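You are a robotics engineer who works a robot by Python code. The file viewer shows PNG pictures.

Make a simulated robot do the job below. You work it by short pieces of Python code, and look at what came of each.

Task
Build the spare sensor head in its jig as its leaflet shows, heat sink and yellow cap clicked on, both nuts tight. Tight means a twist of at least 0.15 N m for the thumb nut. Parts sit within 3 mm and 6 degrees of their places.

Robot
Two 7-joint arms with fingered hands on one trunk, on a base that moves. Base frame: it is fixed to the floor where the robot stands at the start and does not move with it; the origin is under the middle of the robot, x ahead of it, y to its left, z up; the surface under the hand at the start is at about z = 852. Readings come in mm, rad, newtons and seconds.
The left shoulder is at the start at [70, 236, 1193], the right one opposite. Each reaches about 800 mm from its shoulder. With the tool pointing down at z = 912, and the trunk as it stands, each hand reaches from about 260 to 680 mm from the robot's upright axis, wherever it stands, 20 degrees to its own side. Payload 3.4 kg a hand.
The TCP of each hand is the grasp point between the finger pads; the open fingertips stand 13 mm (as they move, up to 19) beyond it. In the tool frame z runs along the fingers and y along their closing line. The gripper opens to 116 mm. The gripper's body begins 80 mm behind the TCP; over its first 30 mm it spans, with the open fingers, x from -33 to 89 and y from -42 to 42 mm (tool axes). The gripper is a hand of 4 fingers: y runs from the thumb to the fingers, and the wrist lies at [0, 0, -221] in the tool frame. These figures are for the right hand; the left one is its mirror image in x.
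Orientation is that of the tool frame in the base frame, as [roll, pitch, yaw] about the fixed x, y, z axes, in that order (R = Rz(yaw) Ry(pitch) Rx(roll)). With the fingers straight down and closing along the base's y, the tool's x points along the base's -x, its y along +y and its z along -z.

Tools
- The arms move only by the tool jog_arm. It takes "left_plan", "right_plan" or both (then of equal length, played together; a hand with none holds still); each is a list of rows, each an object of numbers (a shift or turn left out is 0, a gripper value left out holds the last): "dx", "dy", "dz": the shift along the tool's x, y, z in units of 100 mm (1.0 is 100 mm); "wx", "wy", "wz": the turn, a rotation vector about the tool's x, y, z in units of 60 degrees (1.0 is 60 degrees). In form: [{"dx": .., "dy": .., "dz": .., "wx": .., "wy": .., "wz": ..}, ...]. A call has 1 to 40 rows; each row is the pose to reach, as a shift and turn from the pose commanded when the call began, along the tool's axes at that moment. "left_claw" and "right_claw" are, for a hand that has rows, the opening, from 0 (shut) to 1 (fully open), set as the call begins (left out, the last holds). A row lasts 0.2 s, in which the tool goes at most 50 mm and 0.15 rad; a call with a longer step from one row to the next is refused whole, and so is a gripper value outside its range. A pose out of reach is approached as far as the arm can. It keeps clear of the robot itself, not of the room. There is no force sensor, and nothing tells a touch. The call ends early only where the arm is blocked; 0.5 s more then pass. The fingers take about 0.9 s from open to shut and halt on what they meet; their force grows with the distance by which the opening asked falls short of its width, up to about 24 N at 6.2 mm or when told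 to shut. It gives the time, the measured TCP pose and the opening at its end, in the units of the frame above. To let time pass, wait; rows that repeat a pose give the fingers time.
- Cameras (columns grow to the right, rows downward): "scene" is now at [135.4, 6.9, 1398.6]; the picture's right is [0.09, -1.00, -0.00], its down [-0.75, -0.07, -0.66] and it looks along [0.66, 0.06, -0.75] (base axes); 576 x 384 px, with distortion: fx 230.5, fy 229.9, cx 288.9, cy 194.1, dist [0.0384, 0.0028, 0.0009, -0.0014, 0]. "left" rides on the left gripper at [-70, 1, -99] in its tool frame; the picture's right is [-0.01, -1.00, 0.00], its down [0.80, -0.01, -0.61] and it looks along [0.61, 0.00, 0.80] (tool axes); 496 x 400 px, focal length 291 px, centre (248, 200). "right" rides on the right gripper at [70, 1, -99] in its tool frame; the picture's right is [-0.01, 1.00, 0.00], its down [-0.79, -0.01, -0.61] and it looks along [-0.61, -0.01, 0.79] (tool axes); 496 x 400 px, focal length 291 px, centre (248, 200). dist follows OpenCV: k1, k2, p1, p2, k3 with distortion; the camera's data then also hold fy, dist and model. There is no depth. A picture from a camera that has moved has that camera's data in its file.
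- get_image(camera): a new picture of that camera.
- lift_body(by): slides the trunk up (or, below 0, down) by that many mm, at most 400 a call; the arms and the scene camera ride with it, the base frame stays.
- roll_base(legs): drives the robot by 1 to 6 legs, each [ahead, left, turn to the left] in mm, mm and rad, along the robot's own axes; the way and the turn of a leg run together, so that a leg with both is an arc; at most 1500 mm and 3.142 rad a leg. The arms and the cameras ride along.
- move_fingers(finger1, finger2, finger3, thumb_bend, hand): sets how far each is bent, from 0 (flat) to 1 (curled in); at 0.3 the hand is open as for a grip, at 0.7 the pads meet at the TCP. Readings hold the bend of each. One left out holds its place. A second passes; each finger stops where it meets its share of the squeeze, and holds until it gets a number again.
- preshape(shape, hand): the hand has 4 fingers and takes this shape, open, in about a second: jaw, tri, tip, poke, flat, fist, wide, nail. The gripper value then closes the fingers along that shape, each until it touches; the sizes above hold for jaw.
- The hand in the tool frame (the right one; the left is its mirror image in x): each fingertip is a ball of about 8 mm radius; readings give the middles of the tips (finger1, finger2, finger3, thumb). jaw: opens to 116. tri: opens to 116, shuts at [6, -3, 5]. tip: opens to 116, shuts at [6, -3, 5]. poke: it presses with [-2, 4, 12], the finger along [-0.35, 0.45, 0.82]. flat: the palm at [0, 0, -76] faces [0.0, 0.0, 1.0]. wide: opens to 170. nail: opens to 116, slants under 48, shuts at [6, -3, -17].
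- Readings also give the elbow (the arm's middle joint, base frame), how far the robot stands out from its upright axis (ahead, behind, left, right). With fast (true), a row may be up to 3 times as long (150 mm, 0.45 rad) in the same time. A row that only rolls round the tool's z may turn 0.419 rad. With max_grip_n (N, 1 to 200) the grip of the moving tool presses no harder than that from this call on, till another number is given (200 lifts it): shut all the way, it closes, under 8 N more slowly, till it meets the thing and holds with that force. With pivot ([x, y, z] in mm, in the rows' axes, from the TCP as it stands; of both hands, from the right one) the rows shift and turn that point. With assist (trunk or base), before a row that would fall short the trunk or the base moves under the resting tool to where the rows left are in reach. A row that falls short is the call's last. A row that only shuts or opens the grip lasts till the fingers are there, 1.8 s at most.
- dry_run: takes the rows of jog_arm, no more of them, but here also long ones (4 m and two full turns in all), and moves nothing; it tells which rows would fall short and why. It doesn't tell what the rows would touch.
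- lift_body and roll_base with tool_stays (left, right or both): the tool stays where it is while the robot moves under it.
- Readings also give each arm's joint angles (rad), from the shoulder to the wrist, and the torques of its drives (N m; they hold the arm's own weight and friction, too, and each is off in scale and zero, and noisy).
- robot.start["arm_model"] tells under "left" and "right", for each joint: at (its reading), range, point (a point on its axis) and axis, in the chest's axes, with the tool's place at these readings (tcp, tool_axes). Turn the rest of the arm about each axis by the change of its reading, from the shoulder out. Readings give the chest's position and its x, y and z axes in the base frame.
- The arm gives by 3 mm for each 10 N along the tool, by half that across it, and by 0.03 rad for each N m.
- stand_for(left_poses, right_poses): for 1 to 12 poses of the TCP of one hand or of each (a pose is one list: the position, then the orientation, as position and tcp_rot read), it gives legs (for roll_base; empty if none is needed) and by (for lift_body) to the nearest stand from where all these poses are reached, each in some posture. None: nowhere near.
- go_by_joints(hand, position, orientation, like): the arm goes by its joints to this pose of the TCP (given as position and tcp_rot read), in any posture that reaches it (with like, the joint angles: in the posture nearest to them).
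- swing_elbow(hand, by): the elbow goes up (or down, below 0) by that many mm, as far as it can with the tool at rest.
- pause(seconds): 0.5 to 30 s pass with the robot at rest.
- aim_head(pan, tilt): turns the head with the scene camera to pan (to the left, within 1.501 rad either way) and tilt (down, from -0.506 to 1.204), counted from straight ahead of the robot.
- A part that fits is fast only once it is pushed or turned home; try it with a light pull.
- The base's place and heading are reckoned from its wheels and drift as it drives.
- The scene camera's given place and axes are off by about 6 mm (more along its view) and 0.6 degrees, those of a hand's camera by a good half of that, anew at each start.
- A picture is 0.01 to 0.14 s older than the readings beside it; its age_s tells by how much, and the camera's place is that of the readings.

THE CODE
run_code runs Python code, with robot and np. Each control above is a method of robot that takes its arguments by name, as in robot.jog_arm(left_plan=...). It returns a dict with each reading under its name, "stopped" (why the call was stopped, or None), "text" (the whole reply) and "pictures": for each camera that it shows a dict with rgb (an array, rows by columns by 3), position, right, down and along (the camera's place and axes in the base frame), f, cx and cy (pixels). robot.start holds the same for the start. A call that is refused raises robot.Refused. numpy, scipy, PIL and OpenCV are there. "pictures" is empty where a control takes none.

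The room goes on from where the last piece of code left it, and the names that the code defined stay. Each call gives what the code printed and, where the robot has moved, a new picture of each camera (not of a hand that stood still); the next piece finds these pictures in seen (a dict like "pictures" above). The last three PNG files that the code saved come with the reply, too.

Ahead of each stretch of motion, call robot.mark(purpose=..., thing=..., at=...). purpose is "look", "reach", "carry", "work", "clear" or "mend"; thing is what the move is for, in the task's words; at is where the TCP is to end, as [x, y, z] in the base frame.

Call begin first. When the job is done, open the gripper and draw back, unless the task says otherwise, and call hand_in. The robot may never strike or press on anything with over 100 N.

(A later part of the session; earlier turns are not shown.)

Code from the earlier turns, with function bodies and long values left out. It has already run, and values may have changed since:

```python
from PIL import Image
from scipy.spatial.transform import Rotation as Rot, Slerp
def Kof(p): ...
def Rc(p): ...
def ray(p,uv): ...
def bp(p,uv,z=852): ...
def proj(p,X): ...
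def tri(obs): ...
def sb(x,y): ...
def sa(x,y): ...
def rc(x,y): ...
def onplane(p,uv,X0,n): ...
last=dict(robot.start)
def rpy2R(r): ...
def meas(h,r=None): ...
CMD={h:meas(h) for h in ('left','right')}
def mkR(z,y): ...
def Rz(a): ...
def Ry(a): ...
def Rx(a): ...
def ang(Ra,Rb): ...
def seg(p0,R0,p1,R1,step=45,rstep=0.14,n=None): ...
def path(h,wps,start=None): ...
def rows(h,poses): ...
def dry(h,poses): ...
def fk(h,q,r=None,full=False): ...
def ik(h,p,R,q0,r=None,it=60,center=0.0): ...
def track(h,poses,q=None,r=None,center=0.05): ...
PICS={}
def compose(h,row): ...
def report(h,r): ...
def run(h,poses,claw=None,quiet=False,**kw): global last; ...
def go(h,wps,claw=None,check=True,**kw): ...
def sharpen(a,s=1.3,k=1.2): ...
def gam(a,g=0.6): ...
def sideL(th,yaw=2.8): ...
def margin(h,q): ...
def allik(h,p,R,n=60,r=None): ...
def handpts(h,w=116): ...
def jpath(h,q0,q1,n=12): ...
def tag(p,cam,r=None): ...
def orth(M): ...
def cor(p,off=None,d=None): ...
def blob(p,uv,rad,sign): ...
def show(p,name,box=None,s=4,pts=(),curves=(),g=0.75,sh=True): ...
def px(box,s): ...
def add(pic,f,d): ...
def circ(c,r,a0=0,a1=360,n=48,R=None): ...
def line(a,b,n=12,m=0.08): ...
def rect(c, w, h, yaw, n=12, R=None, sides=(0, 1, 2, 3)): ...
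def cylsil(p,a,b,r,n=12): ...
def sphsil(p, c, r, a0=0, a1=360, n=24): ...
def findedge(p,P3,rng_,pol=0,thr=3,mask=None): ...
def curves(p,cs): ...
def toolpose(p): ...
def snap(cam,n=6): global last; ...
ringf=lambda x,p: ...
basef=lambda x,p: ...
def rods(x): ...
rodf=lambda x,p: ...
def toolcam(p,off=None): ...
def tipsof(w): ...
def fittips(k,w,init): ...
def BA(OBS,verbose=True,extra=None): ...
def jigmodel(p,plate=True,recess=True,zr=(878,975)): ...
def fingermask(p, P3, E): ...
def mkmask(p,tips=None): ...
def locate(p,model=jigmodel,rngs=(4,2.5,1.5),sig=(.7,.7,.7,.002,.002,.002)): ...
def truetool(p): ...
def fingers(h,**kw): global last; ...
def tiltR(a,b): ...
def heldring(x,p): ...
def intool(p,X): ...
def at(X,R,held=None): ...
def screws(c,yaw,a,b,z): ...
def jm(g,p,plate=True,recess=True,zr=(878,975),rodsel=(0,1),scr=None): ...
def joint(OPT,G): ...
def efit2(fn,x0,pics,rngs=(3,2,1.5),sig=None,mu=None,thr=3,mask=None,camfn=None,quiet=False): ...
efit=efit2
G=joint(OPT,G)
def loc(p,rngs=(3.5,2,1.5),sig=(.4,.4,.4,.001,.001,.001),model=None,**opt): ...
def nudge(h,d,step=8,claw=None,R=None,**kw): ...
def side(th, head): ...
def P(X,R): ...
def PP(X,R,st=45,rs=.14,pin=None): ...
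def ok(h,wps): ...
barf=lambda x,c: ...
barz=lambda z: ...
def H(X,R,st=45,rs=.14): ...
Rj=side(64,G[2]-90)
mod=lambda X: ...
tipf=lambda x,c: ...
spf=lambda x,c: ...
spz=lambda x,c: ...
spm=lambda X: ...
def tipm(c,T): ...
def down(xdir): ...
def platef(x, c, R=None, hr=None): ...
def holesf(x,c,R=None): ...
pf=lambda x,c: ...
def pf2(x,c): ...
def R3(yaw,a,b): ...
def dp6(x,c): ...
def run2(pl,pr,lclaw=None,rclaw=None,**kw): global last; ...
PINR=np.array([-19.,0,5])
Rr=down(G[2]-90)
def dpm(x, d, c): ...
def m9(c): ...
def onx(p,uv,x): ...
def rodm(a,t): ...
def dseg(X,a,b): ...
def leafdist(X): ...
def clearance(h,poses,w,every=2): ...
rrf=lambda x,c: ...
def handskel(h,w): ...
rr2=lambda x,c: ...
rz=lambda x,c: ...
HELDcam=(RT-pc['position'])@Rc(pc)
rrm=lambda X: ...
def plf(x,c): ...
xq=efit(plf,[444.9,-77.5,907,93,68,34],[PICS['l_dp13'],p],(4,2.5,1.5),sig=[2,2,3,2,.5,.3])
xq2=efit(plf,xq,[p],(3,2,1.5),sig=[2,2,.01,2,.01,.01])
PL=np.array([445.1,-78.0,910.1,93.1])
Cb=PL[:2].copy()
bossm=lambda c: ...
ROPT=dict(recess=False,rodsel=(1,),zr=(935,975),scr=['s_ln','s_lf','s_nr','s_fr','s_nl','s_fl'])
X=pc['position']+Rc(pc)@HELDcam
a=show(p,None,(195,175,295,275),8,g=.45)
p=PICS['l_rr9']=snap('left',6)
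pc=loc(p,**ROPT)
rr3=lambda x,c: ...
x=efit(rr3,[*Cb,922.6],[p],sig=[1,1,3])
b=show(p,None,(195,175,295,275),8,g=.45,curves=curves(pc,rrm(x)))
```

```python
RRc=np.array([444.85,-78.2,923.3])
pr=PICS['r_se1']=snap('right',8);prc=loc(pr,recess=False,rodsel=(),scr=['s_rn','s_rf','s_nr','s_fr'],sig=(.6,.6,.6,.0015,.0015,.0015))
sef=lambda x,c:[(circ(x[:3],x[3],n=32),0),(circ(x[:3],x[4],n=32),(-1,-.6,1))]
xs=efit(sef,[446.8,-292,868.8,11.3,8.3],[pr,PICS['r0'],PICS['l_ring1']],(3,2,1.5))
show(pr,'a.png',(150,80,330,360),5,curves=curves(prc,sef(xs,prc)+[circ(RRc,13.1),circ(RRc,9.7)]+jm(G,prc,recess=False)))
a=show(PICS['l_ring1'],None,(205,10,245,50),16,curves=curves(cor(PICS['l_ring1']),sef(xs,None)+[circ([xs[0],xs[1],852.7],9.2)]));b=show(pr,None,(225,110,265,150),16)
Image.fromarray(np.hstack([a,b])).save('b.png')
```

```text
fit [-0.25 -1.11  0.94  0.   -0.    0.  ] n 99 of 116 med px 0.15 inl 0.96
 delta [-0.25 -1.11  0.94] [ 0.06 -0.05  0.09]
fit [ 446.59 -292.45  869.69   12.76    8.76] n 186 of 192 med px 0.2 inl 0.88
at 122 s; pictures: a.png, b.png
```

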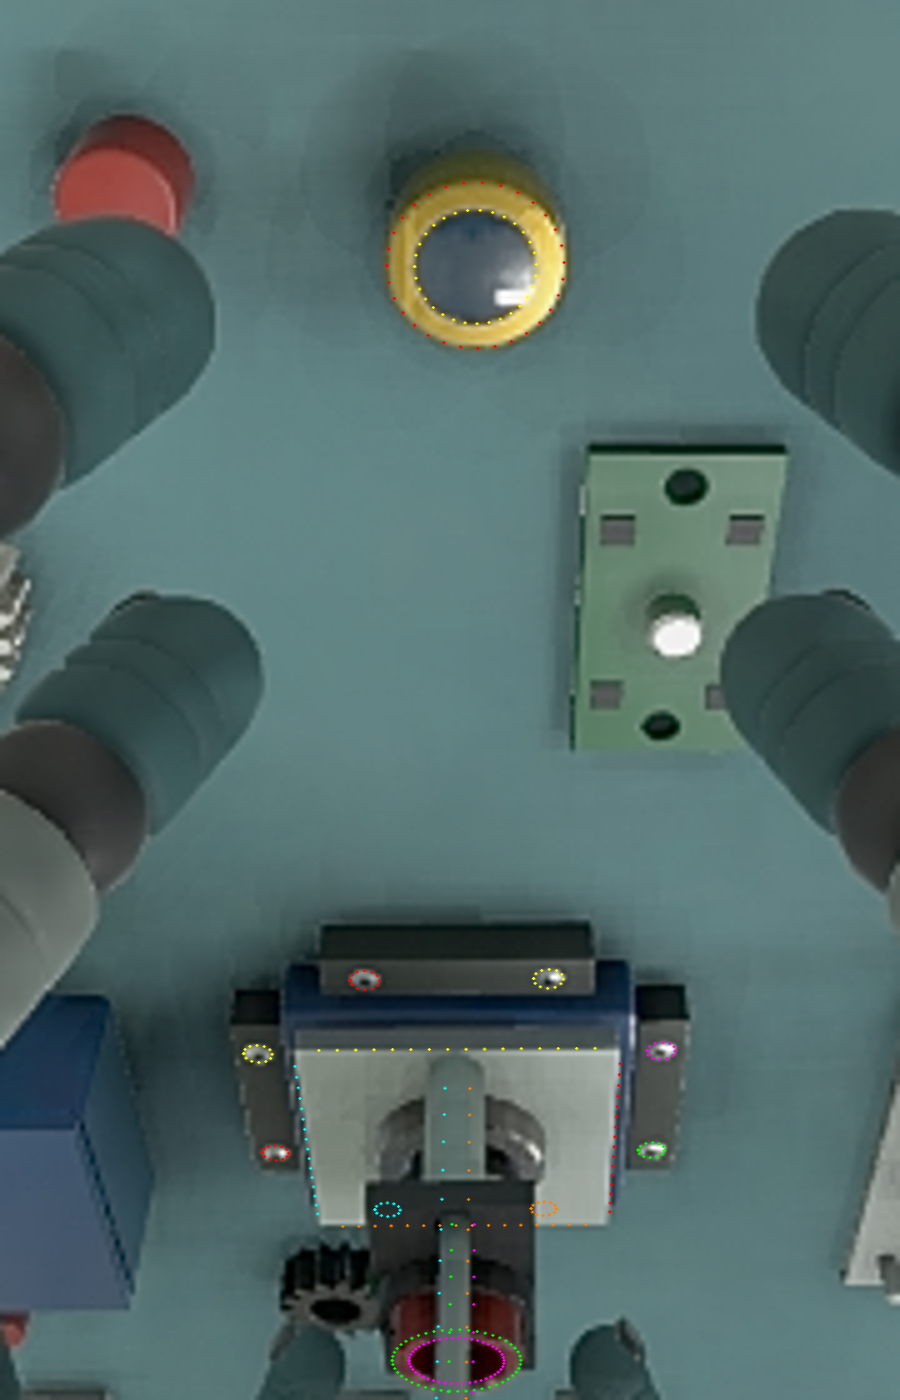

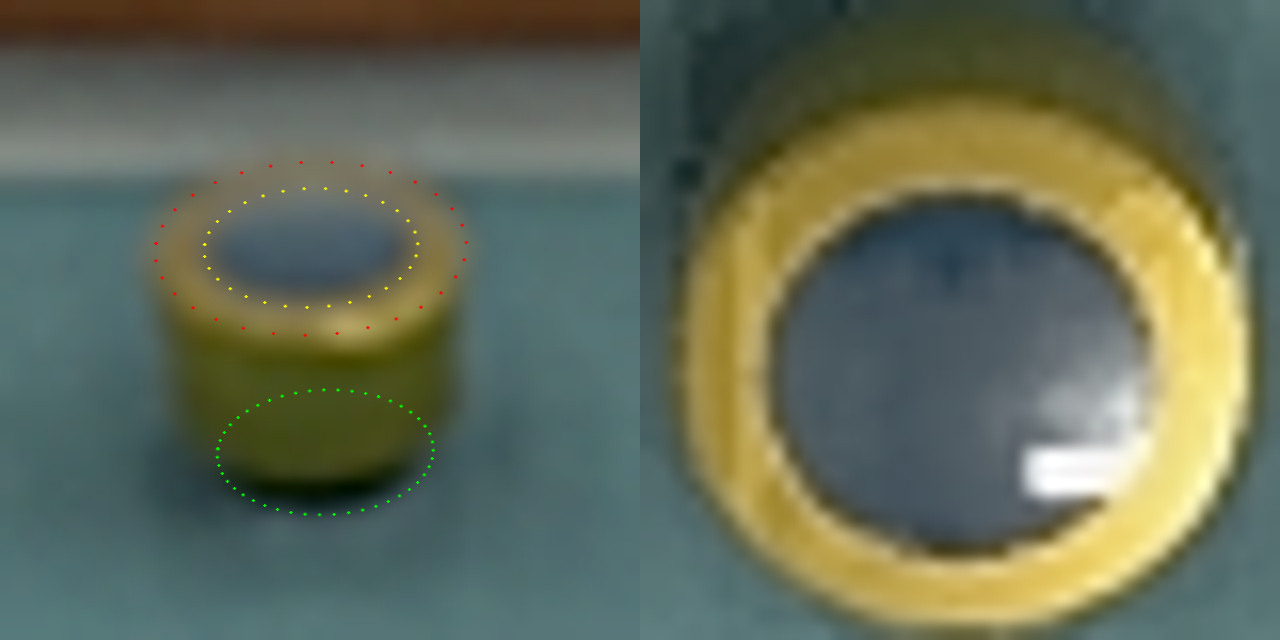

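```python
capX=bp(prc,px((150,80),5)(117,195),867);print('red cap',capX,np.linalg.norm(capX[:2]-xs[:2]))
SE=np.array([446.6,-292.4,864.8])
t,R=truetool(pr);err=t-CMD['right'][0];print(err)
Rr2=down(G[2]-90+20)
c0=CMD['left'][0]
pl=path('left',[(c0+[0,5,8],None,10),(c0+[-3,62,38],None,28),PP([425,40,985],Rj,35)])
prr=path('right',[PP(SE-err+[0,0,35],Rr2,20,pin=PINR),PP(SE-err+[0,0,10],Rr2,9,pin=PINR)])
robot.mark(purpose='reach',thing='brass sensor (step 7)',at=(SE-Rr2@PINR).tolist())
r=run2(pl,prr,rclaw=0.32)
pr=PICS['r_se2']=snap('right',6);prc=cor(pr)
sez=lambda x,c:sef([x[0],x[1],869.6,x[2],x[3]],c)
x=efit(sez,[446.6,-292.4,12.7,8.7],[pr],(4,2,1.5));print(intool(pr,[x[0],x[1],864.8]),r['right_fingertips'])
show(pr,'a.png',None,3,curves=curves(prc,sez(x,prc)))
```

```text
red cap [ 497.49 -300.76  867.  ] 51.57127038280304
[-2.48 -0.93  1.82]
t=125.1 left pos [ 424.4   35.7 1004.4] d_cmd [-0.76 -0.47  0.13] rot err(deg) [ 0.06 -0.01  0.12] w=35.3 stopped=None
t=125.1 right pos [ 455.8 -310.1  878.8] d_cmd [-0.51 -1.07  0.82] rot err(deg) [-0.21  0.2  -0.16] w=38.4 stopped=None
fit [ 445.81 -291.93   12.24    8.83] n 64 of 64 med px 0.13 inl 0.92
[-19.46   1.35  13.59] [[19.2, 25.6, 4.1], [-19.3, 27.2, 4.8], [-18.8, -26.4, 4.4], [18.3, -27.0, 4.0]]
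at 125 s; pictures: scene, right, left, a.png
```

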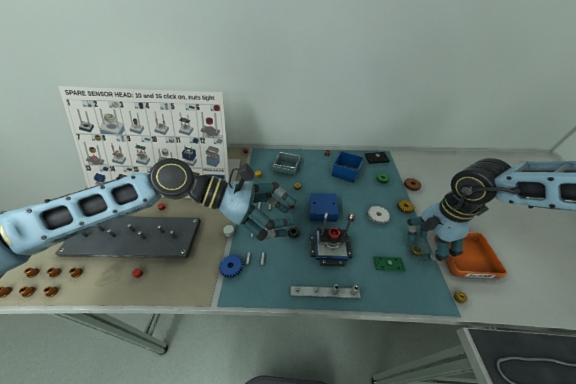

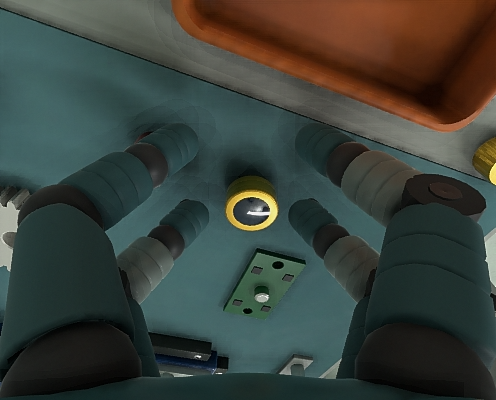

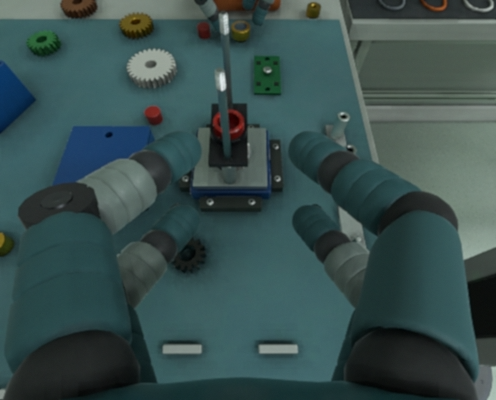

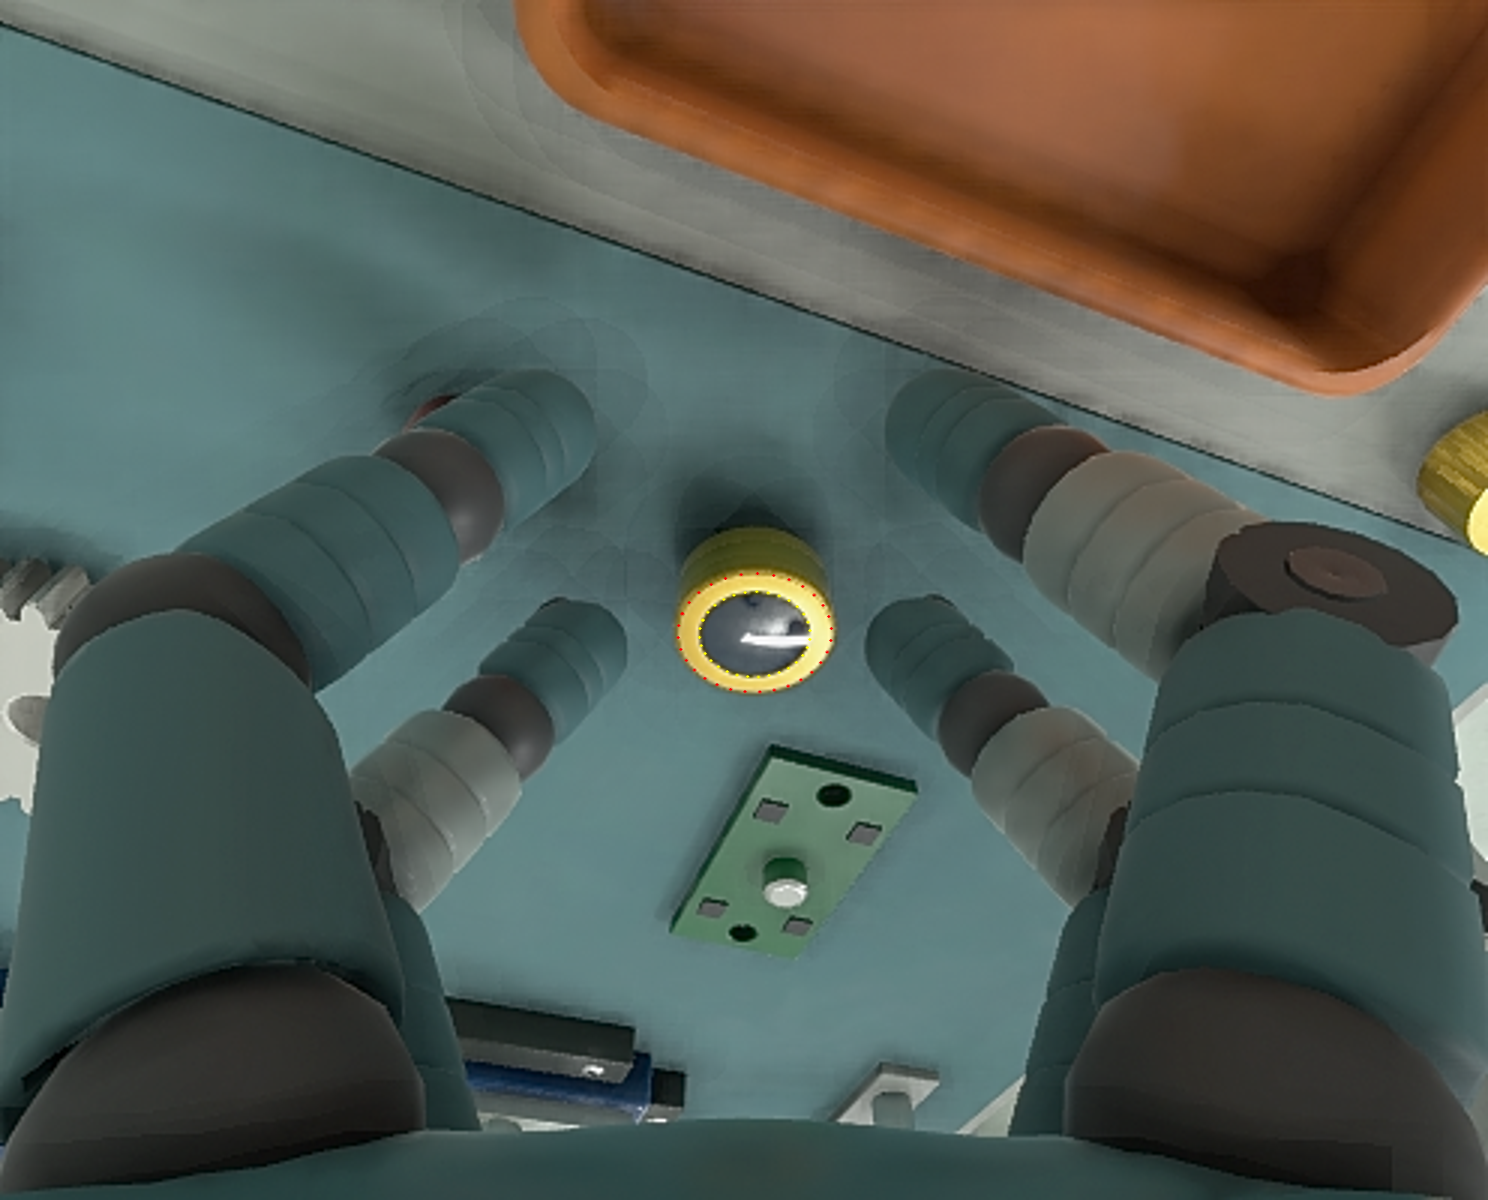

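```python
t,R=truetool(pr);pin=t+R@PINR;cp=CMD['right'][0]+Rr2@PINR
g_=cp+np.array([x[0],x[1],865.3])-pin
r=go('right',[PP(g_+[0,0,7],Rr,10,pin=PINR),PP(g_,Rr,4,pin=PINR)])
pr=PICS['r_se3']=snap('right',4);prc=cor(pr)
x=efit(sez,[446.,-292.,12.3,8.8],[pr],(4,2,1.5));q_=intool(pr,[x[0],x[1],865.]);print(q_)
if np.abs(q_-PINR).max()<2:
    r=fingers('right',finger2=0.7,finger3=0.7)
    pr=PICS['r_se4']=snap('right',6);prc=cor(pr)
    x=efit(sez,x,[pr],(4,2,1.5));ST=np.array([x[0],x[1],869.6]);HELD=intool(pr,ST);HELDcam=(ST-prc['position'])@Rc(prc);print(HELD)
show(pr,'a.png',(190,170,310,270),8,curves=curves(prc,sez(x,prc)+[circ([x[0],x[1],852.7],9.2,180,360,12),circ([x[0],x[1],857.7],12.5,180,360,12)]))
```

```text
t=126.5 right pos [ 448.3 -310.9  870.7] d_cmd [-0.13 -0.36  0.81] rot err(deg) [-0.05 -0.09 -0.04] w=38.4 stopped=None
fit [ 447.31 -293.03   12.2     8.79] n 64 of 64 med px 0.11 inl 0.94
[-17.24  -0.14   4.37]
t=127.5 right pos [ 448.6 -308.6  872. ] d_cmd [0.17 1.94 2.11] rot err(deg) [-0.11 -0.1  -0.04] w=37.8 stopped=None
[0.58, 0.62, 0.62, 0.57] [[19.2, 25.6, 4.1], [-18.9, 17.8, 6.7], [-19.1, -18.9, 7.6], [18.3, -27.0, 4.0]]
fit [ 448.22 -290.38   12.37    8.91] n 64 of 64 med px 0.1 inl 0.97
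[-18.2   -0.72   1.03]
at 128 s; pictures: scene, right, a.png
```

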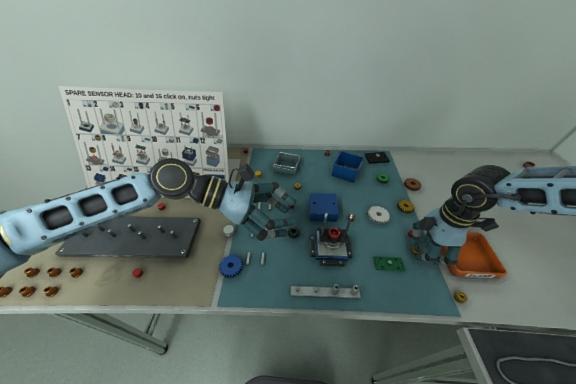

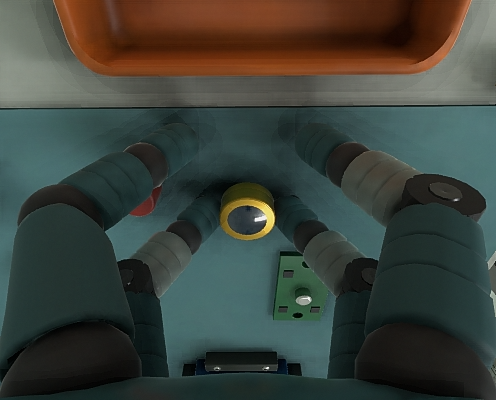

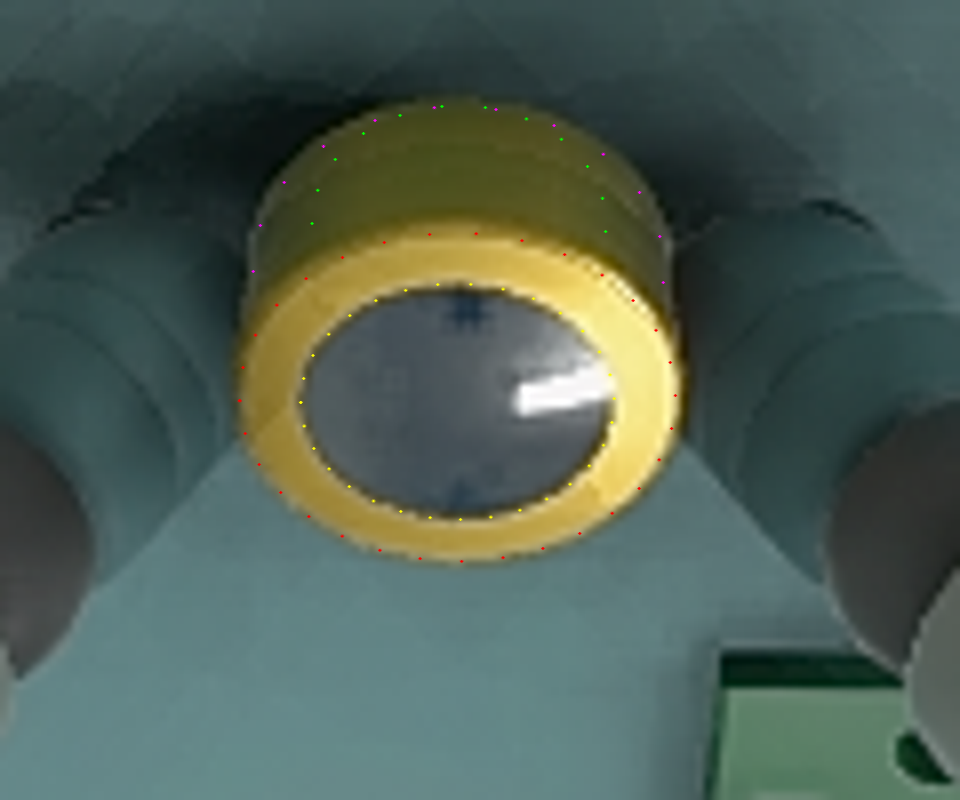

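```python
HELDcam=HELDcam*8.82/8.91;q=toolcam(pr);HELD=q['position']+Rc(q)@HELDcam;print(HELD)
robot.mark(purpose='carry',thing='brass sensor (step 7)',at=at([*RRc[:2],935.5],Rr).tolist())
Cr=RRc[:2]
wps=[(CMD['right'][0]+[0,0,10],Rr,6),(CMD['right'][0]+[0,5,40],Rr,16),H([447,-200,1010],Rr,42),H([446,-140,1026],Rr,32),H([445,-88,1028],Rr,25),H([*Cr,1024],Rr,10),H([*Cr,1012],Rr,10),H([*Cr,960],Rr,20),H([*Cr,947],Rr,7)]
r=go('right',wps);print(r['right_joint angles'],r['right_fingertips'])
pr=PICS['r_se5']=snap('right',8);prc=loc(pr,recess=False,rodsel=(1,),zr=(925,975),scr=['s_rn','s_rf','s_nr','s_fr'],sig=(.7,.7,.7,.0015,.0015,.0015))
p=PICS['l_se5']=snap('left',8);pc=loc(p,recess=False,rodsel=(0,),zr=(925,975),scr=['s_ln','s_lf','s_nr','s_nl'],sig=(.7,.7,.7,.0015,.0015,.0015))
X=prc['position']+Rc(prc)@HELDcam;print('top',X,X[:2]-Cr)
sem=lambda X:[circ(X,12.4),circ(X,8.82),circ(X-[0,0,12],12.5),circ(X-[0,0,17],9.2)]
rrc=[circ(RRc,13.1),circ(RRc,9.7)]
show(pr,'a.png',(180,130,320,270),7,curves=curves(prc,sem(X)+rrc))
show(p,'b.png',(190,70,280,160),11,curves=curves(pc,sem(X)+rrc))
```

```text
[-17.32  -0.71   0.03]
NOT RUN: right hand would fall short: row 16, 17, 18, 19, 20, 21, 22 (row 16: joint 1, 2 at its end (1 is at the shoulder); short by 6.0 mm and 0.0 rad; another posture of the arm reaches the last pose; with assist the robot looks for a place from which the rows are in reach)
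right fingertips at the last pose, as now bent (base frame): [[419.0, -116.0, 944.0], [426.0, -77.0, 941.0], [463.0, -76.0, 941.0], [472.0, -113.0, 944.0]]
Traceback (most recent call last):
  File "code80", line 6, in <module>
    r=go('right',wps);print(r['right_joint angles'],r['right_fingertips'])
  File "code6", line 7, in go
    print('NOT RUN:',t);raise RuntimeError('unreachable')
                        ^^^^^^^^^^^^^^^^^^^^^^^^^^^^^^^^^
RuntimeError: unreachable
at 128 s; pictures: scene
```

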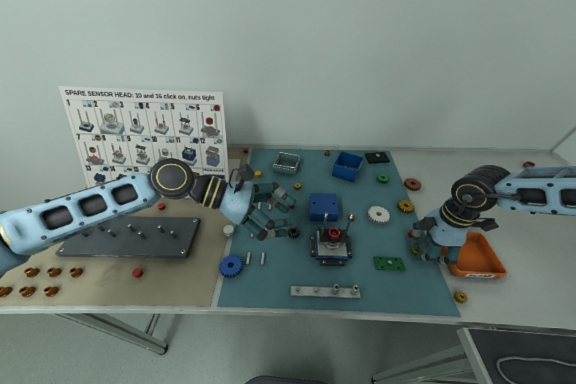

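```python
q0=np.array(last['right_joint angles']);print(q0,last['right_elbow'])
for z in(1026,935):
    print(z)
    for q in allik('right',at([*Cr,z],Rr),Rr,50):
        if margin('right',q)>.08: print(q,round(margin('right',q),2),fk('right',q,None,True)[2][3])
print('at pick')
for q in allik('right',at([447,-280,930],Rr),Rr,50):
    if margin('right',q)>.08: print(q,round(margin('right',q),2),fk('right',q,None,True)[2][3])
```

```text
[-0.95  2.29  0.44  1.84 -1.29  0.88  0.62] [240.0, -434.9, 1282.8]
1026
[ 1.36  0.54 -1.16  1.8   1.46 -1.9  -1.98] 0.11 [ 314.63 -354.08 1151.96]
[ 1.38  0.55 -1.18  1.8   1.47 -1.89 -1.98] 0.12 [ 314.57 -355.53 1156.08]
[ 1.44  0.57 -1.25  1.8  -1.63  1.84  1.17] 0.17 [ 314.14 -359.5  1168.63]
[ 1.47  0.58 -1.29  1.8   1.54 -1.81 -1.97] 0.19 [ 313.84 -361.2  1175.49]
[ 1.5   0.58 -1.32  1.8  -1.58  1.79  1.17] 0.22 [ 313.37 -362.86 1182.47]
[ 1.68  0.61 -1.53  1.8  -1.46  1.65  1.16] 0.36 [ 309.59 -367.42 1219.91]
[ 1.69  0.61 -1.54  1.8  -1.45  1.64  1.16] 0.36 [ 309.31 -367.48 1221.94]
[ 2.02  0.56 -1.92  1.8   1.92 -1.4  -2.04] 0.61 [ 296.05 -358.22 1289.57]
[ 2.23  0.47 -2.17  1.8  -1.04  1.23  1.02] 0.4 [ 281.51 -337.42 1335.64]
[ 2.27  0.44 -2.22  1.8   2.15 -1.19 -2.14] 0.35 [ 278.11 -331.57 1344.41]
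[ 2.3   0.42 -2.26  1.8  -0.95  1.16  0.97] 0.31 [ 274.79 -325.9  1352.23]
935
[ 0.99  0.49 -1.01  1.81  1.11 -1.92 -2.09] 0.09 [ 289.59 -341.73 1065.89]
[ 1.02  0.5  -1.04  1.81 -2.    1.89  1.07] 0.12 [ 291.45 -345.27 1072.32]
[ 1.14  0.56 -1.19  1.81 -1.9   1.79  1.11] 0.22 [ 298.34 -356.78 1099.31]
[ 1.17  0.57 -1.23  1.81  1.27 -1.76 -2.02] 0.24 [ 300.03 -359.13 1106.85]
[ 1.34  0.6  -1.41  1.81 -1.75  1.64  1.15] 0.37 [ 306.06 -366.61 1141.28]
[ 1.41  0.61 -1.49  1.81 -1.71  1.59  1.16] 0.42 [ 307.96 -368.   1155.64]
[ 1.53  0.61 -1.64  1.81  1.52 -1.49 -1.98] 0.52 [ 310.58 -368.   1181.94]
[ 1.95  0.49 -2.12  1.81 -1.31  1.15  1.13] 0.44 [ 310.01 -343.18 1272.44]
[ 1.97  0.48 -2.14  1.81  1.85 -1.14 -2.02] 0.42 [ 309.62 -340.9  1276.56]
[ 2.01  0.46 -2.2   1.81  1.89 -1.1  -2.03] 0.37 [ 308.37 -334.86 1286.89]
at pick
[ 0.62  0.91 -0.52  1.89 -2.02  1.91  0.57] 0.1 [ 194.36 -442.83 1062.12]
[ 0.63  0.92 -0.53  1.89  1.12 -1.91 -2.57] 0.1 [ 194.46 -443.44 1063.18]
[ 0.73  1.   -0.68  1.89  1.21 -1.82 -2.53] 0.19 [ 194.96 -456.26 1087.15]
[ 0.84  1.06 -0.82  1.89 -1.86  1.75  0.64] 0.26 [ 195.68 -463.97 1106.18]
[ 1.03  1.13 -1.06  1.89 -1.78  1.65  0.66] 0.35 [ 197.31 -471.28 1132.11]
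[ 1.12  1.15 -1.17  1.89 -1.75  1.61  0.67] 0.39 [ 198.21 -473.44 1143.59]
[ 1.24  1.16 -1.31  1.89 -1.71  1.57  0.67] 0.44 [ 199.3  -475.09 1156.07]
[ 1.75  1.15 -1.91  1.89 -1.56  1.38  0.69] 0.62 [ 205.12 -474.18 1207.96]
[ 1.78  1.15 -1.94  1.89 -1.55  1.37  0.69] 0.62 [ 205.5  -473.77 1210.74]
[ 1.94  1.11 -2.14  1.89  1.65 -1.3  -2.46] 0.43 [ 208.29 -469.93 1229.8 ]
[ 2.09  1.06 -2.33  1.89  1.72 -1.22 -2.47] 0.24 [ 211.67 -463.49 1251.08]
[ 2.19  1.   -2.46  1.89 -1.36  1.15  0.66] 0.1 [ 214.77 -456.17 1268.93]
[-0.8   2.28  0.45  1.89 -1.21  1.01  0.61] 0.29 [ 222.28 -434.59 1305.14]
[-0.79  2.29  0.45  1.89 -1.2   1.    0.61] 0.28 [ 222.58 -433.61 1306.45]
at 128 s; pictures: none, as the robot has not moved
```

```python
def jpath(h,q0,q1,n=10,w=40):
    sk=handskel(h,w)
    for t in np.linspace(0,1,n+1):
        p_,R_,pts,_=fk(h,q0+(q1-q0)*t,None,True);Hh=sk[:,:3]@R_.T+p_
        print(round(t,2),p_,'z',R_[:,2],'minz',(Hh[:,2]-sk[:,3]).min().round(),'y',(Hh[:,1]-sk[:,3]).min().round(),(Hh[:,1]+sk[:,3]).max().round(),'elbow',pts[3].round())
qa,_=track('right',path('right',[H([447,-290,950],Rr)]),center=0)
for like in([1.7,.8,-1.6,1.9,-1.45,1.6,.9],[1.2,.7,-1.0,1.9,-1.7,1.9,.9],[2.1,.7,-2.1,1.9,-1.2,1.3,.9]):
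    qb,_,_=ik('right',at([447,-200,1030],Rr),Rr,like);print(qa,qb);jpath('right',qa,qb,8)
```

```text
[-0.8   2.17  0.55  1.89 -1.27  1.14  0.6 ] [ 1.76  0.97 -1.61  1.91 -1.43  1.65  0.9 ]
0.0 [ 447.01 -307.33  950.03] z [ 0.  0. -1.] minz 935.0 y -399.0 -255.0 elbow [ 207. -453. 1291.]
0.12 [ 434.56 -382.57  977.13] z [ 0.04 -0.02 -1.  ] minz 961.0 y -472.0 -327.0 elbow [ 153. -478. 1291.]
0.25 [ 413.99 -418.02  982.11] z [ 0.06  0.05 -1.  ] minz 965.0 y -510.0 -373.0 elbow [ 112. -496. 1268.]
0.38 [ 402.68 -414.26  972.45] z [ 0.06  0.15 -0.99] minz 954.0 y -514.0 -371.0 elbow [  92. -507. 1230.]
0.5 [ 405.96 -379.49  962.8 ] z [ 0.05  0.26 -0.96] minz 941.0 y -489.0 -340.0 elbow [  99. -509. 1191.]
0.62 [ 418.13 -327.35  964.06] z [ 0.01  0.33 -0.94] minz 941.0 y -452.0 -290.0 elbow [ 128. -502. 1164.]
0.75 [ 430.49 -273.8   978.09] z [-0.03  0.31 -0.95] minz 955.0 y -395.0 -239.0 elbow [ 171. -489. 1159.]
0.88 [ 439.24 -233.6  1000.83] z [-0.04  0.2  -0.98] minz 981.0 y -345.0 -202.0 elbow [ 214. -469. 1180.]
1.0 [ 447.01 -217.33 1030.03] z [ 0.  0. -1.] minz 1015.0 y -309.0 -165.0 elbow [ 245. -445. 1224.]
[-0.8   2.17  0.55  1.89 -1.27  1.14  0.6 ] [ 1.26  0.89 -1.02  1.91 -1.66  1.92  0.9 ]
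0.0 [ 447.01 -307.33  950.03] z [ 0.  0. -1.] minz 935.0 y -399.0 -255.0 elbow [ 207. -453. 1291.]
0.12 [ 434.66 -377.78  975.4 ] z [ 0.02 -0.03 -1.  ] minz 959.0 y -466.0 -319.0 elbow [ 158. -478. 1286.]
0.25 [ 413.94 -415.91  982.12] z [ 0.03  0.   -1.  ] minz 966.0 y -505.0 -364.0 elbow [ 120. -497. 1261.]
0.38 [ 399.07 -421.78  975.07] z [ 0.02  0.07 -1.  ] minz 958.0 y -516.0 -377.0 elbow [ 100. -507. 1223.]
0.5 [ 396.88 -400.23  965.  ] z [-0.    0.15 -0.99] minz 946.0 y -502.0 -359.0 elbow [ 101. -508. 1182.]
0.62 [ 406.22 -359.54  962.25] z [-0.03  0.21 -0.98] minz 941.0 y -468.0 -321.0 elbow [ 124. -501. 1146.]
0.75 [ 421.24 -309.55  972.45] z [-0.05  0.21 -0.98] minz 951.0 y -420.0 -274.0 elbow [ 163. -485. 1126.]
0.88 [ 435.9  -259.7   995.92] z [-0.05  0.14 -0.99] minz 976.0 y -366.0 -228.0 elbow [ 211. -462. 1126.]
1.0 [ 447.01 -217.33 1030.03] z [ 0.  0. -1.] minz 1015.0 y -309.0 -165.0 elbow [ 257. -432. 1149.]
[-0.8   2.17  0.55  1.89 -1.27  1.14  0.6 ] [ 2.19  0.89 -2.13  1.91 -1.23  1.41  0.84]
0.0 [ 447.01 -307.33  950.03] z [ 0.  0. -1.] minz 935.0 y -399.0 -255.0 elbow [ 207. -453. 1291.]
0.12 [ 433.05 -386.44  976.23] z [ 0.05  0.01 -1.  ] minz 959.0 y -478.0 -338.0 elbow [ 146. -480. 1292.]
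0.25 [ 413.18 -414.06  975.69] z [ 0.09  0.12 -0.99] minz 957.0 y -513.0 -371.0 elbow [ 103. -499. 1263.]
0.38 [ 408.07 -392.49  962.17] z [ 0.11  0.28 -0.96] minz 941.0 y -505.0 -352.0 elbow [  88. -508. 1220.]
0.5 [ 417.92 -336.55  955.67] z [ 0.08  0.41 -0.91] minz 931.0 y -480.0 -298.0 elbow [ 106. -508. 1181.]
0.62 [ 429.85 -269.16  964.24] z [ 0.02  0.48 -0.88] minz 938.0 y -426.0 -233.0 elbow [ 146. -498. 1165.]
0.75 [ 435.12 -215.12  981.83] z [-0.05  0.43 -0.9 ] minz 957.0 y -362.0 -183.0 elbow [ 193. -481. 1180.]
0.88 [ 437.97 -194.45 1001.7 ] z [-0.06  0.26 -0.96] minz 980.0 y -311.0 -165.0 elbow [ 227. -458. 1226.]
1.0 [ 447.01 -217.33 1030.03] z [ 0.  0. -1.] minz 1015.0 y -309.0 -165.0 elbow [ 234. -432. 1291.]
at 128 s; pictures: none, as the robot has not moved
```

```python
def byjoints(h,p_,R_,like):
    global last
    r=robot.go_by_joints(hand=h,position=[float(v) for v in p_],orientation=[float(v) for v in Rot.from_matrix(R_).as_euler('xyz')],like=[float(v) for v in like]);last=r
    CMD[h]=(np.array(p_,float),R_);report(h,r);print(r[h+'_joint angles'])
    if r['stopped']: print(r['text']);CMD[h]=meas(h,r)
    return r
robot.mark(purpose='carry',thing='brass sensor (step 7)',at=at([*RRc[:2],935.5],Rr).tolist())
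r=go('right',[(CMD['right'][0]+[0,0,10],Rr,6),H([447,-290,950],Rr,24)])
r=byjoints('right',at([447,-200,1030],Rr),Rr,[1.76,.97,-1.61,1.91,-1.43,1.65,.9])
pr=snap('right',2);prc=cor(pr);X=prc['position']+Rc(prc)@HELDcam;xx=efit(lambda x,c:sef([*x,12.3,8.82],c),X,[pr],sig=[2,2,2]);print('shift in hand',xx-X)
if np.linalg.norm(xx-X)<3:
    r=go('right',[H([446,-140,1030],Rr,32),H([445,-88,1028],Rr,25),H([*Cr,1024],Rr,10),H([*Cr,1012],Rr,10),H([*Cr,960],Rr,20),H([*Cr,947],Rr,7)]);print(r['right_joint angles'],r['right_fingertips'])
    pr=PICS['r_se5']=snap('right',8);prc=loc(pr,recess=False,rodsel=(1,),zr=(925,975),scr=['s_rn','s_rf','s_nr','s_fr'],sig=(.7,.7,.7,.0015,.0015,.0015))
    p=PICS['l_se5']=snap('left',8);pc=loc(p,recess=False,rodsel=(0,),zr=(925,975),scr=['s_ln','s_lf','s_nr','s_nl'],sig=(.7,.7,.7,.0015,.0015,.0015))
    X=prc['position']+Rc(prc)@HELDcam;print('top',X,X[:2]-Cr)
    sem=lambda X:[circ(X,12.4),circ(X,8.82),circ(X-[0,0,12],12.5),circ(X-[0,0,17],9.2)]
    rrc=[circ(RRc,13.1),circ(RRc,9.7)]
    show(pr,'a.png',(180,130,320,270),7,curves=curves(prc,sem(X)+rrc))
    show(p,'b.png',(190,70,280,160),11,curves=curves(pc,sem(X)+rrc))
```

```text
t=129.1 right pos [ 446.9 -306.7  952.4] d_cmd [-0.11  0.63  2.37] rot err(deg) [-0.11 -0.1  -0.04] w=37.9 stopped=None
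Traceback (most recent call last):
  File "code83", line 10, in <module>
    r=byjoints('right',at([447,-200,1030],Rr),Rr,[1.76,.97,-1.61,1.91,-1.43,1.65,.9])
  File "code83", line 4, in byjoints
    r=robot.go_by_joints(hand=h,position=[float(v) for v in p_],orientation=[float(v) for v in Rot.from_matrix(R_).as_euler('xyz')],like=[float(v) for v in like]);last=r
Refused: it found no way there; nothing moved
at 129 s; pictures: scene, right
```

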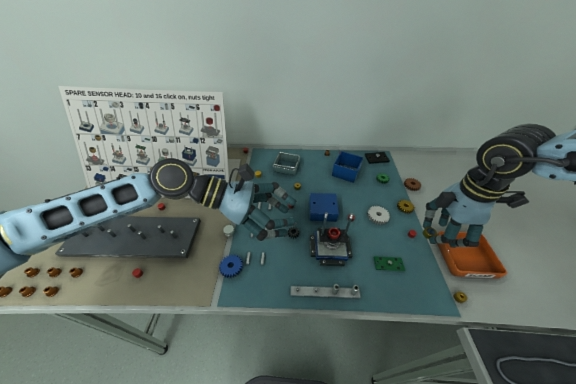

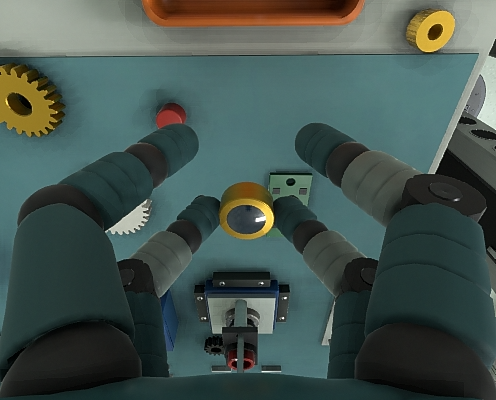

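```python
print(last['right_joint angles'],last['right_elbow'])
tailr=[H([446,-140,1030],Rr,140),H([*Cr,1024],Rr,140),H([*Cr,936],Rr,140)]
res=[]
for v in([380,-330,950],[350,-350,950],[330,-340,950],[330,-380,950],[300,-330,950],[300,-380,930],[350,-400,930],[280,-360,980],[340,-300,930],[300,-280,950]):
    for v2 in(None,[370,-200,935]):
        w_=[H(v,Rr,140)]+([H(v2,Rr,140)] if v2 else [])+tailr
        print(v,v2,ok('right',w_))
```

```text
[-0.717, 2.239, 0.443, 1.913, -1.196, 1.07, 0.586] [206.5, -444.1, 1310.0]
[380, -330, 950] None right hand would fall short: row 5 (row 5: joint 1, 2 at its end (1 is at the shoulder); short by 88.0 mm and 
[380, -330, 950] [370, -200, 935] right hand would fall short: row 5 (row 5: joint 1, 2 at its end (1 is at the shoulder); short by 88.0 mm and 
[350, -350, 950] None right hand would fall short: row 5 (row 5: joint 1, 2 at its end (1 is at the shoulder); short by 88.0 mm and 
[350, -350, 950] [370, -200, 935] right hand would fall short: row 6 (row 6: joint 1, 2 at its end (1 is at the shoulder); short by 88.0 mm and 
[330, -340, 950] None right hand would fall short: row 5 (row 5: joint 1, 2 at its end (1 is at the shoulder); short by 88.0 mm and 
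[330, -340, 950] [370, -200, 935] right hand would fall short: row 6 (row 6: joint 1, 2 at its end (1 is at the shoulder); short by 88.0 mm and 
[330, -380, 950] None right hand would fall short: row 6 (row 6: joint 1, 2 at its end (1 is at the shoulder); short by 88.0 mm and 
[330, -380, 950] [370, -200, 935] right hand would fall short: row 7 (row 7: joint 1, 2 at its end (1 is at the shoulder); short by 87.0 mm and 
[300, -330, 950] None right hand would fall short: row 6 (row 6: joint 1, 2 at its end (1 is at the shoulder); short by 88.0 mm and 
[300, -330, 950] [370, -200, 935] right hand would fall short: row 7 (row 7: joint 1, 2 at its end (1 is at the shoulder); short by 87.0 mm and 
[300, -380, 930] None right hand would fall short: row 7 (row 7: joint 1, 2 at its end (1 is at the shoulder); short by 88.0 mm and 
[300, -380, 930] [370, -200, 935] OK
[350, -400, 930] None right hand would fall short: row 7 (row 7: joint 1, 2 at its end (1 is at the shoulder); short by 88.0 mm and 
[350, -400, 930] [370, -200, 935] right hand would fall short: row 7 (row 7: joint 1, 2 at its end (1 is at the shoulder); short by 87.0 mm and 
[280, -360, 980] None right hand would fall short: row 7 (row 7: joint 1, 2 at its end (1 is at the shoulder); short by 88.0 mm and 
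[280, -360, 980] [370, -200, 935] right hand would fall short: row 7 (row 7: joint 1, 2 at its end (1 is at the shoulder); short by 87.0 mm and 
[340, -300, 930] None right hand would fall short: row 5 (row 5: joint 1, 2 at its end (1 is at the shoulder); short by 88.0 mm and 
[340, -300, 930] [370, -200, 935] right hand would fall short: row 5 (row 5: joint 1, 2 at its end (1 is at the shoulder); short by 88.0 mm and 
[300, -280, 950] None right hand would fall short: row 6 (row 6: joint 1, 2 at its end (1 is at the shoulder); short by 88.0 mm and 
[300, -280, 950] [370, -200, 935] right hand would fall short: row 6 (row 6: joint 1, 2 at its end (1 is at the shoulder); short by 88.0 mm and
at 129 s; pictures: scene
```

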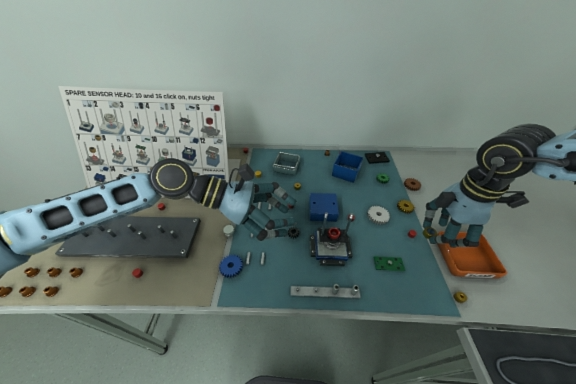

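```python
tailr=[H([446,-142,1030],Rr,42),H([445,-88,1028],Rr,25),H([*Cr,1024],Rr,10),H([*Cr,1012],Rr,10),H([*Cr,960],Rr,20),H([*Cr,947],Rr,7)]
best=[]
for v in([330,-350,925],[310,-350,925],[320,-370,925],[300,-380,930],[300,-340,925],[290,-360,930],[310,-390,930]):
    for v2 in([370,-200,935],[370,-270,930],[380,-230,950]):
        w_=[H(v,Rr,45),H(v2,Rr,45)]+tailr;s=ok('right',w_)
        print(v,v2,len(path('right',w_)),s[:40])
```

```text
[330, -350, 925] [370, -200, 935] 23 right hand would fall short: row 17, 18,
[330, -350, 925] [370, -270, 930] 22 right hand would fall short: row 16, 17,
[330, -350, 925] [380, -230, 950] 22 right hand would fall short: row 16, 17,
[310, -350, 925] [370, -200, 935] 24 right hand would fall short: row 17, 18,
[310, -350, 925] [370, -270, 930] 24 right hand would fall short: row 17, 18,
[310, -350, 925] [380, -230, 950] 24 right hand would fall short: row 17, 18,
[320, -370, 925] [370, -200, 935] 24 right hand would fall short: row 17, 18,
[320, -370, 925] [370, -270, 930] 24 right hand would fall short: row 17, 18,
[320, -370, 925] [380, -230, 950] 24 right hand would fall short: row 17, 18,
[300, -380, 930] [370, -200, 935] 25 right hand would fall short: row 19, 20,
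[300, -380, 930] [370, -270, 930] 24 right hand would fall short: row 17, 18,
[300, -380, 930] [380, -230, 950] 24 right hand would fall short: row 17, 18,
[300, -340, 925] [370, -200, 935] 24 right hand would fall short: row 17, 18,
[300, -340, 925] [370, -270, 930] 24 right hand would fall short: row 17, 18,
[300, -340, 925] [380, -230, 950] 24 right hand would fall short: row 17, 18,
[290, -360, 930] [370, -200, 935] 24 right hand would fall short: row 17, 18,
[290, -360, 930] [370, -270, 930] 24 right hand would fall short: row 17, 18,
[290, -360, 930] [380, -230, 950] 24 right hand would fall short: row 17, 18,
[310, -390, 930] [370, -200, 935] 25 OK
[310, -390, 930] [370, -270, 930] 24 right hand would fall short: row 17, 18,
[310, -390, 930] [380, -230, 950] 24 right hand would fall short: row 17, 18,
at 129 s; pictures: scene
```

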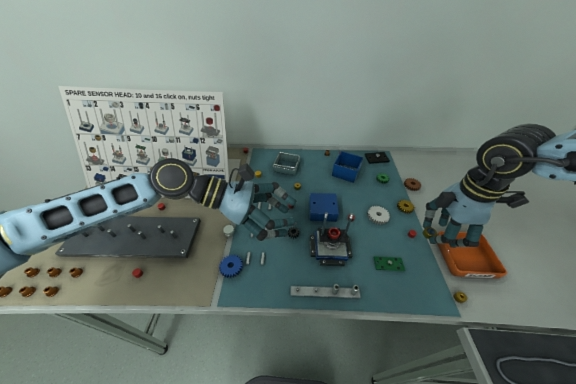

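```python
done=False
for X_,like in[([440,-260,1030],[1.3,1.0,-1.1,1.92,-1.65,1.85,.75]),([430,-290,1020],[1.5,1.15,-1.45,1.95,-1.6,1.7,.7]),([420,-300,1000],[1.1,1.1,-.95,1.98,-1.7,1.85,.65])]:
    qb,ep,_=ik('right',at(X_,Rr),Rr,like);print(qb,margin('right',qb))
    try:
        r=byjoints('right',at(X_,Rr),Rr,qb);done=True;break
    except robot.Refused as ex: print('refused',ex)
if done:
    print(r['right_elbow']);pr=snap('right',2);prc=cor(pr);X=prc['position']+Rc(prc)@HELDcam;xx=efit(lambda x,c:sef([*x,12.3,8.82],c),X,[pr],sig=[2,2,2]);print('shift in hand',xx-X)
    print(ok('right',tailr))
```

```text
[ 1.31  1.09 -1.07  1.93 -1.6   1.86  0.76] 0.15159481692400956
refused it found no way there; nothing moved
[ 1.55  1.24 -1.4   1.96 -1.52  1.72  0.68] 0.289575976672622
t=132.7 right pos [ 430.1 -306.8 1019.3] d_cmd [ 0.09  0.53 -0.73] rot err(deg) [ 0.17  0.04 -0.16] w=37.9 stopped=None
[1.559, 1.246, -1.408, 1.972, -1.515, 1.707, 0.691]
[184.8, -486.6, 1200.0]
fit [ 429.78 -289.79 1017.63] n 64 of 64 med px 0.13 inl 0.95
shift in hand [ 0.41 -0.62 -0.31]
OK
at 133 s; pictures: scene, right
```

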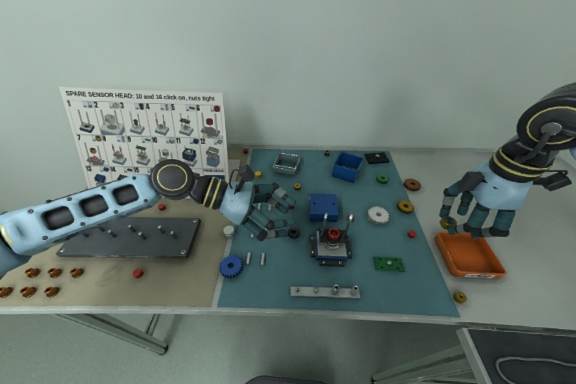

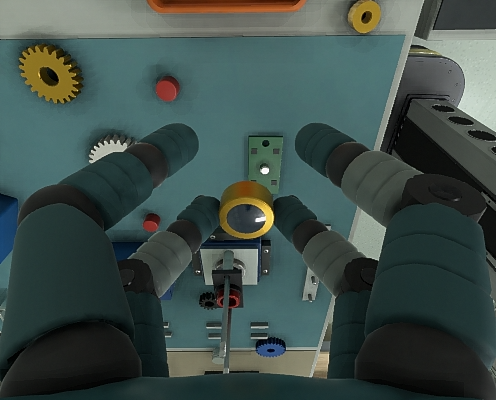

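```python
HELDcam=(xx-prc['position'])@Rc(prc);q=toolcam(pr);HELD=q['position']+Rc(q)@HELDcam;print(HELD)
tailr=[H([445,-135,1028],Rr,42),H([445,-88,1027],Rr,25),H([*Cr,1024],Rr,10),H([*Cr,1012],Rr,10),H([*Cr,960],Rr,20),H([*Cr,947],Rr,7)]
r=go('right',tailr);print(r['right_joint angles'],r['right_fingertips'])
pr=PICS['r_se5']=snap('right',8);prc=loc(pr,recess=False,rodsel=(1,),zr=(925,975),scr=['s_rn','s_rf','s_nr','s_fr'],sig=(.7,.7,.7,.0015,.0015,.0015))
p=PICS['l_se5']=snap('left',8);pc=loc(p,recess=False,rodsel=(0,),zr=(925,975),scr=['s_ln','s_lf','s_nr','s_nl'],sig=(.7,.7,.7,.0015,.0015,.0015))
X=prc['position']+Rc(prc)@HELDcam;print('top',X,X[:2]-Cr)
sem=lambda X:[circ(X,12.4),circ(X,8.82),circ(X-[0,0,12],12.5),circ(X-[0,0,17],9.2)]
rrc=[circ(RRc,13.1),circ(RRc,9.7)]
show(pr,'a.png',(180,130,320,270),7,curves=curves(prc,sem(X)+rrc))
show(p,'b.png',(190,70,280,160),11,curves=curves(pc,sem(X)+rrc))
```

```text
[-16.68  -1.1    0.34]
t=136.1 right pos [443.8 -94.9 947.2] d_cmd [-0.65  0.01 -0.14] rot err(deg) [ 0.   -0.03 -0.33] w=37.9 stopped=None
[1.475, 0.614, -1.531, 1.834, -1.653, 1.574, 1.18] [[19.2, 25.6, 4.1], [-18.9, 17.8, 6.7], [-19.1, -18.9, 7.6], [18.3, -27.0, 4.0]]
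fit [ 0.19 -1.65  2.7  -0.    0.    0.  ] n 120 of 148 med px 0.27 inl 0.74
 delta [ 0.19 -1.65  2.7 ] [-0.01  0.1   0.1 ]
fit [-0.65 -0.2  -0.14 -0.   -0.    0.  ] n 132 of 148 med px 0.21 inl 0.78
 delta [-0.65 -0.2  -0.14] [-0.   -0.01  0.01]
top [443.59 -79.26 949.04] [-1.26 -1.06]
at 136 s; pictures: scene, right, a.png, b.png
```

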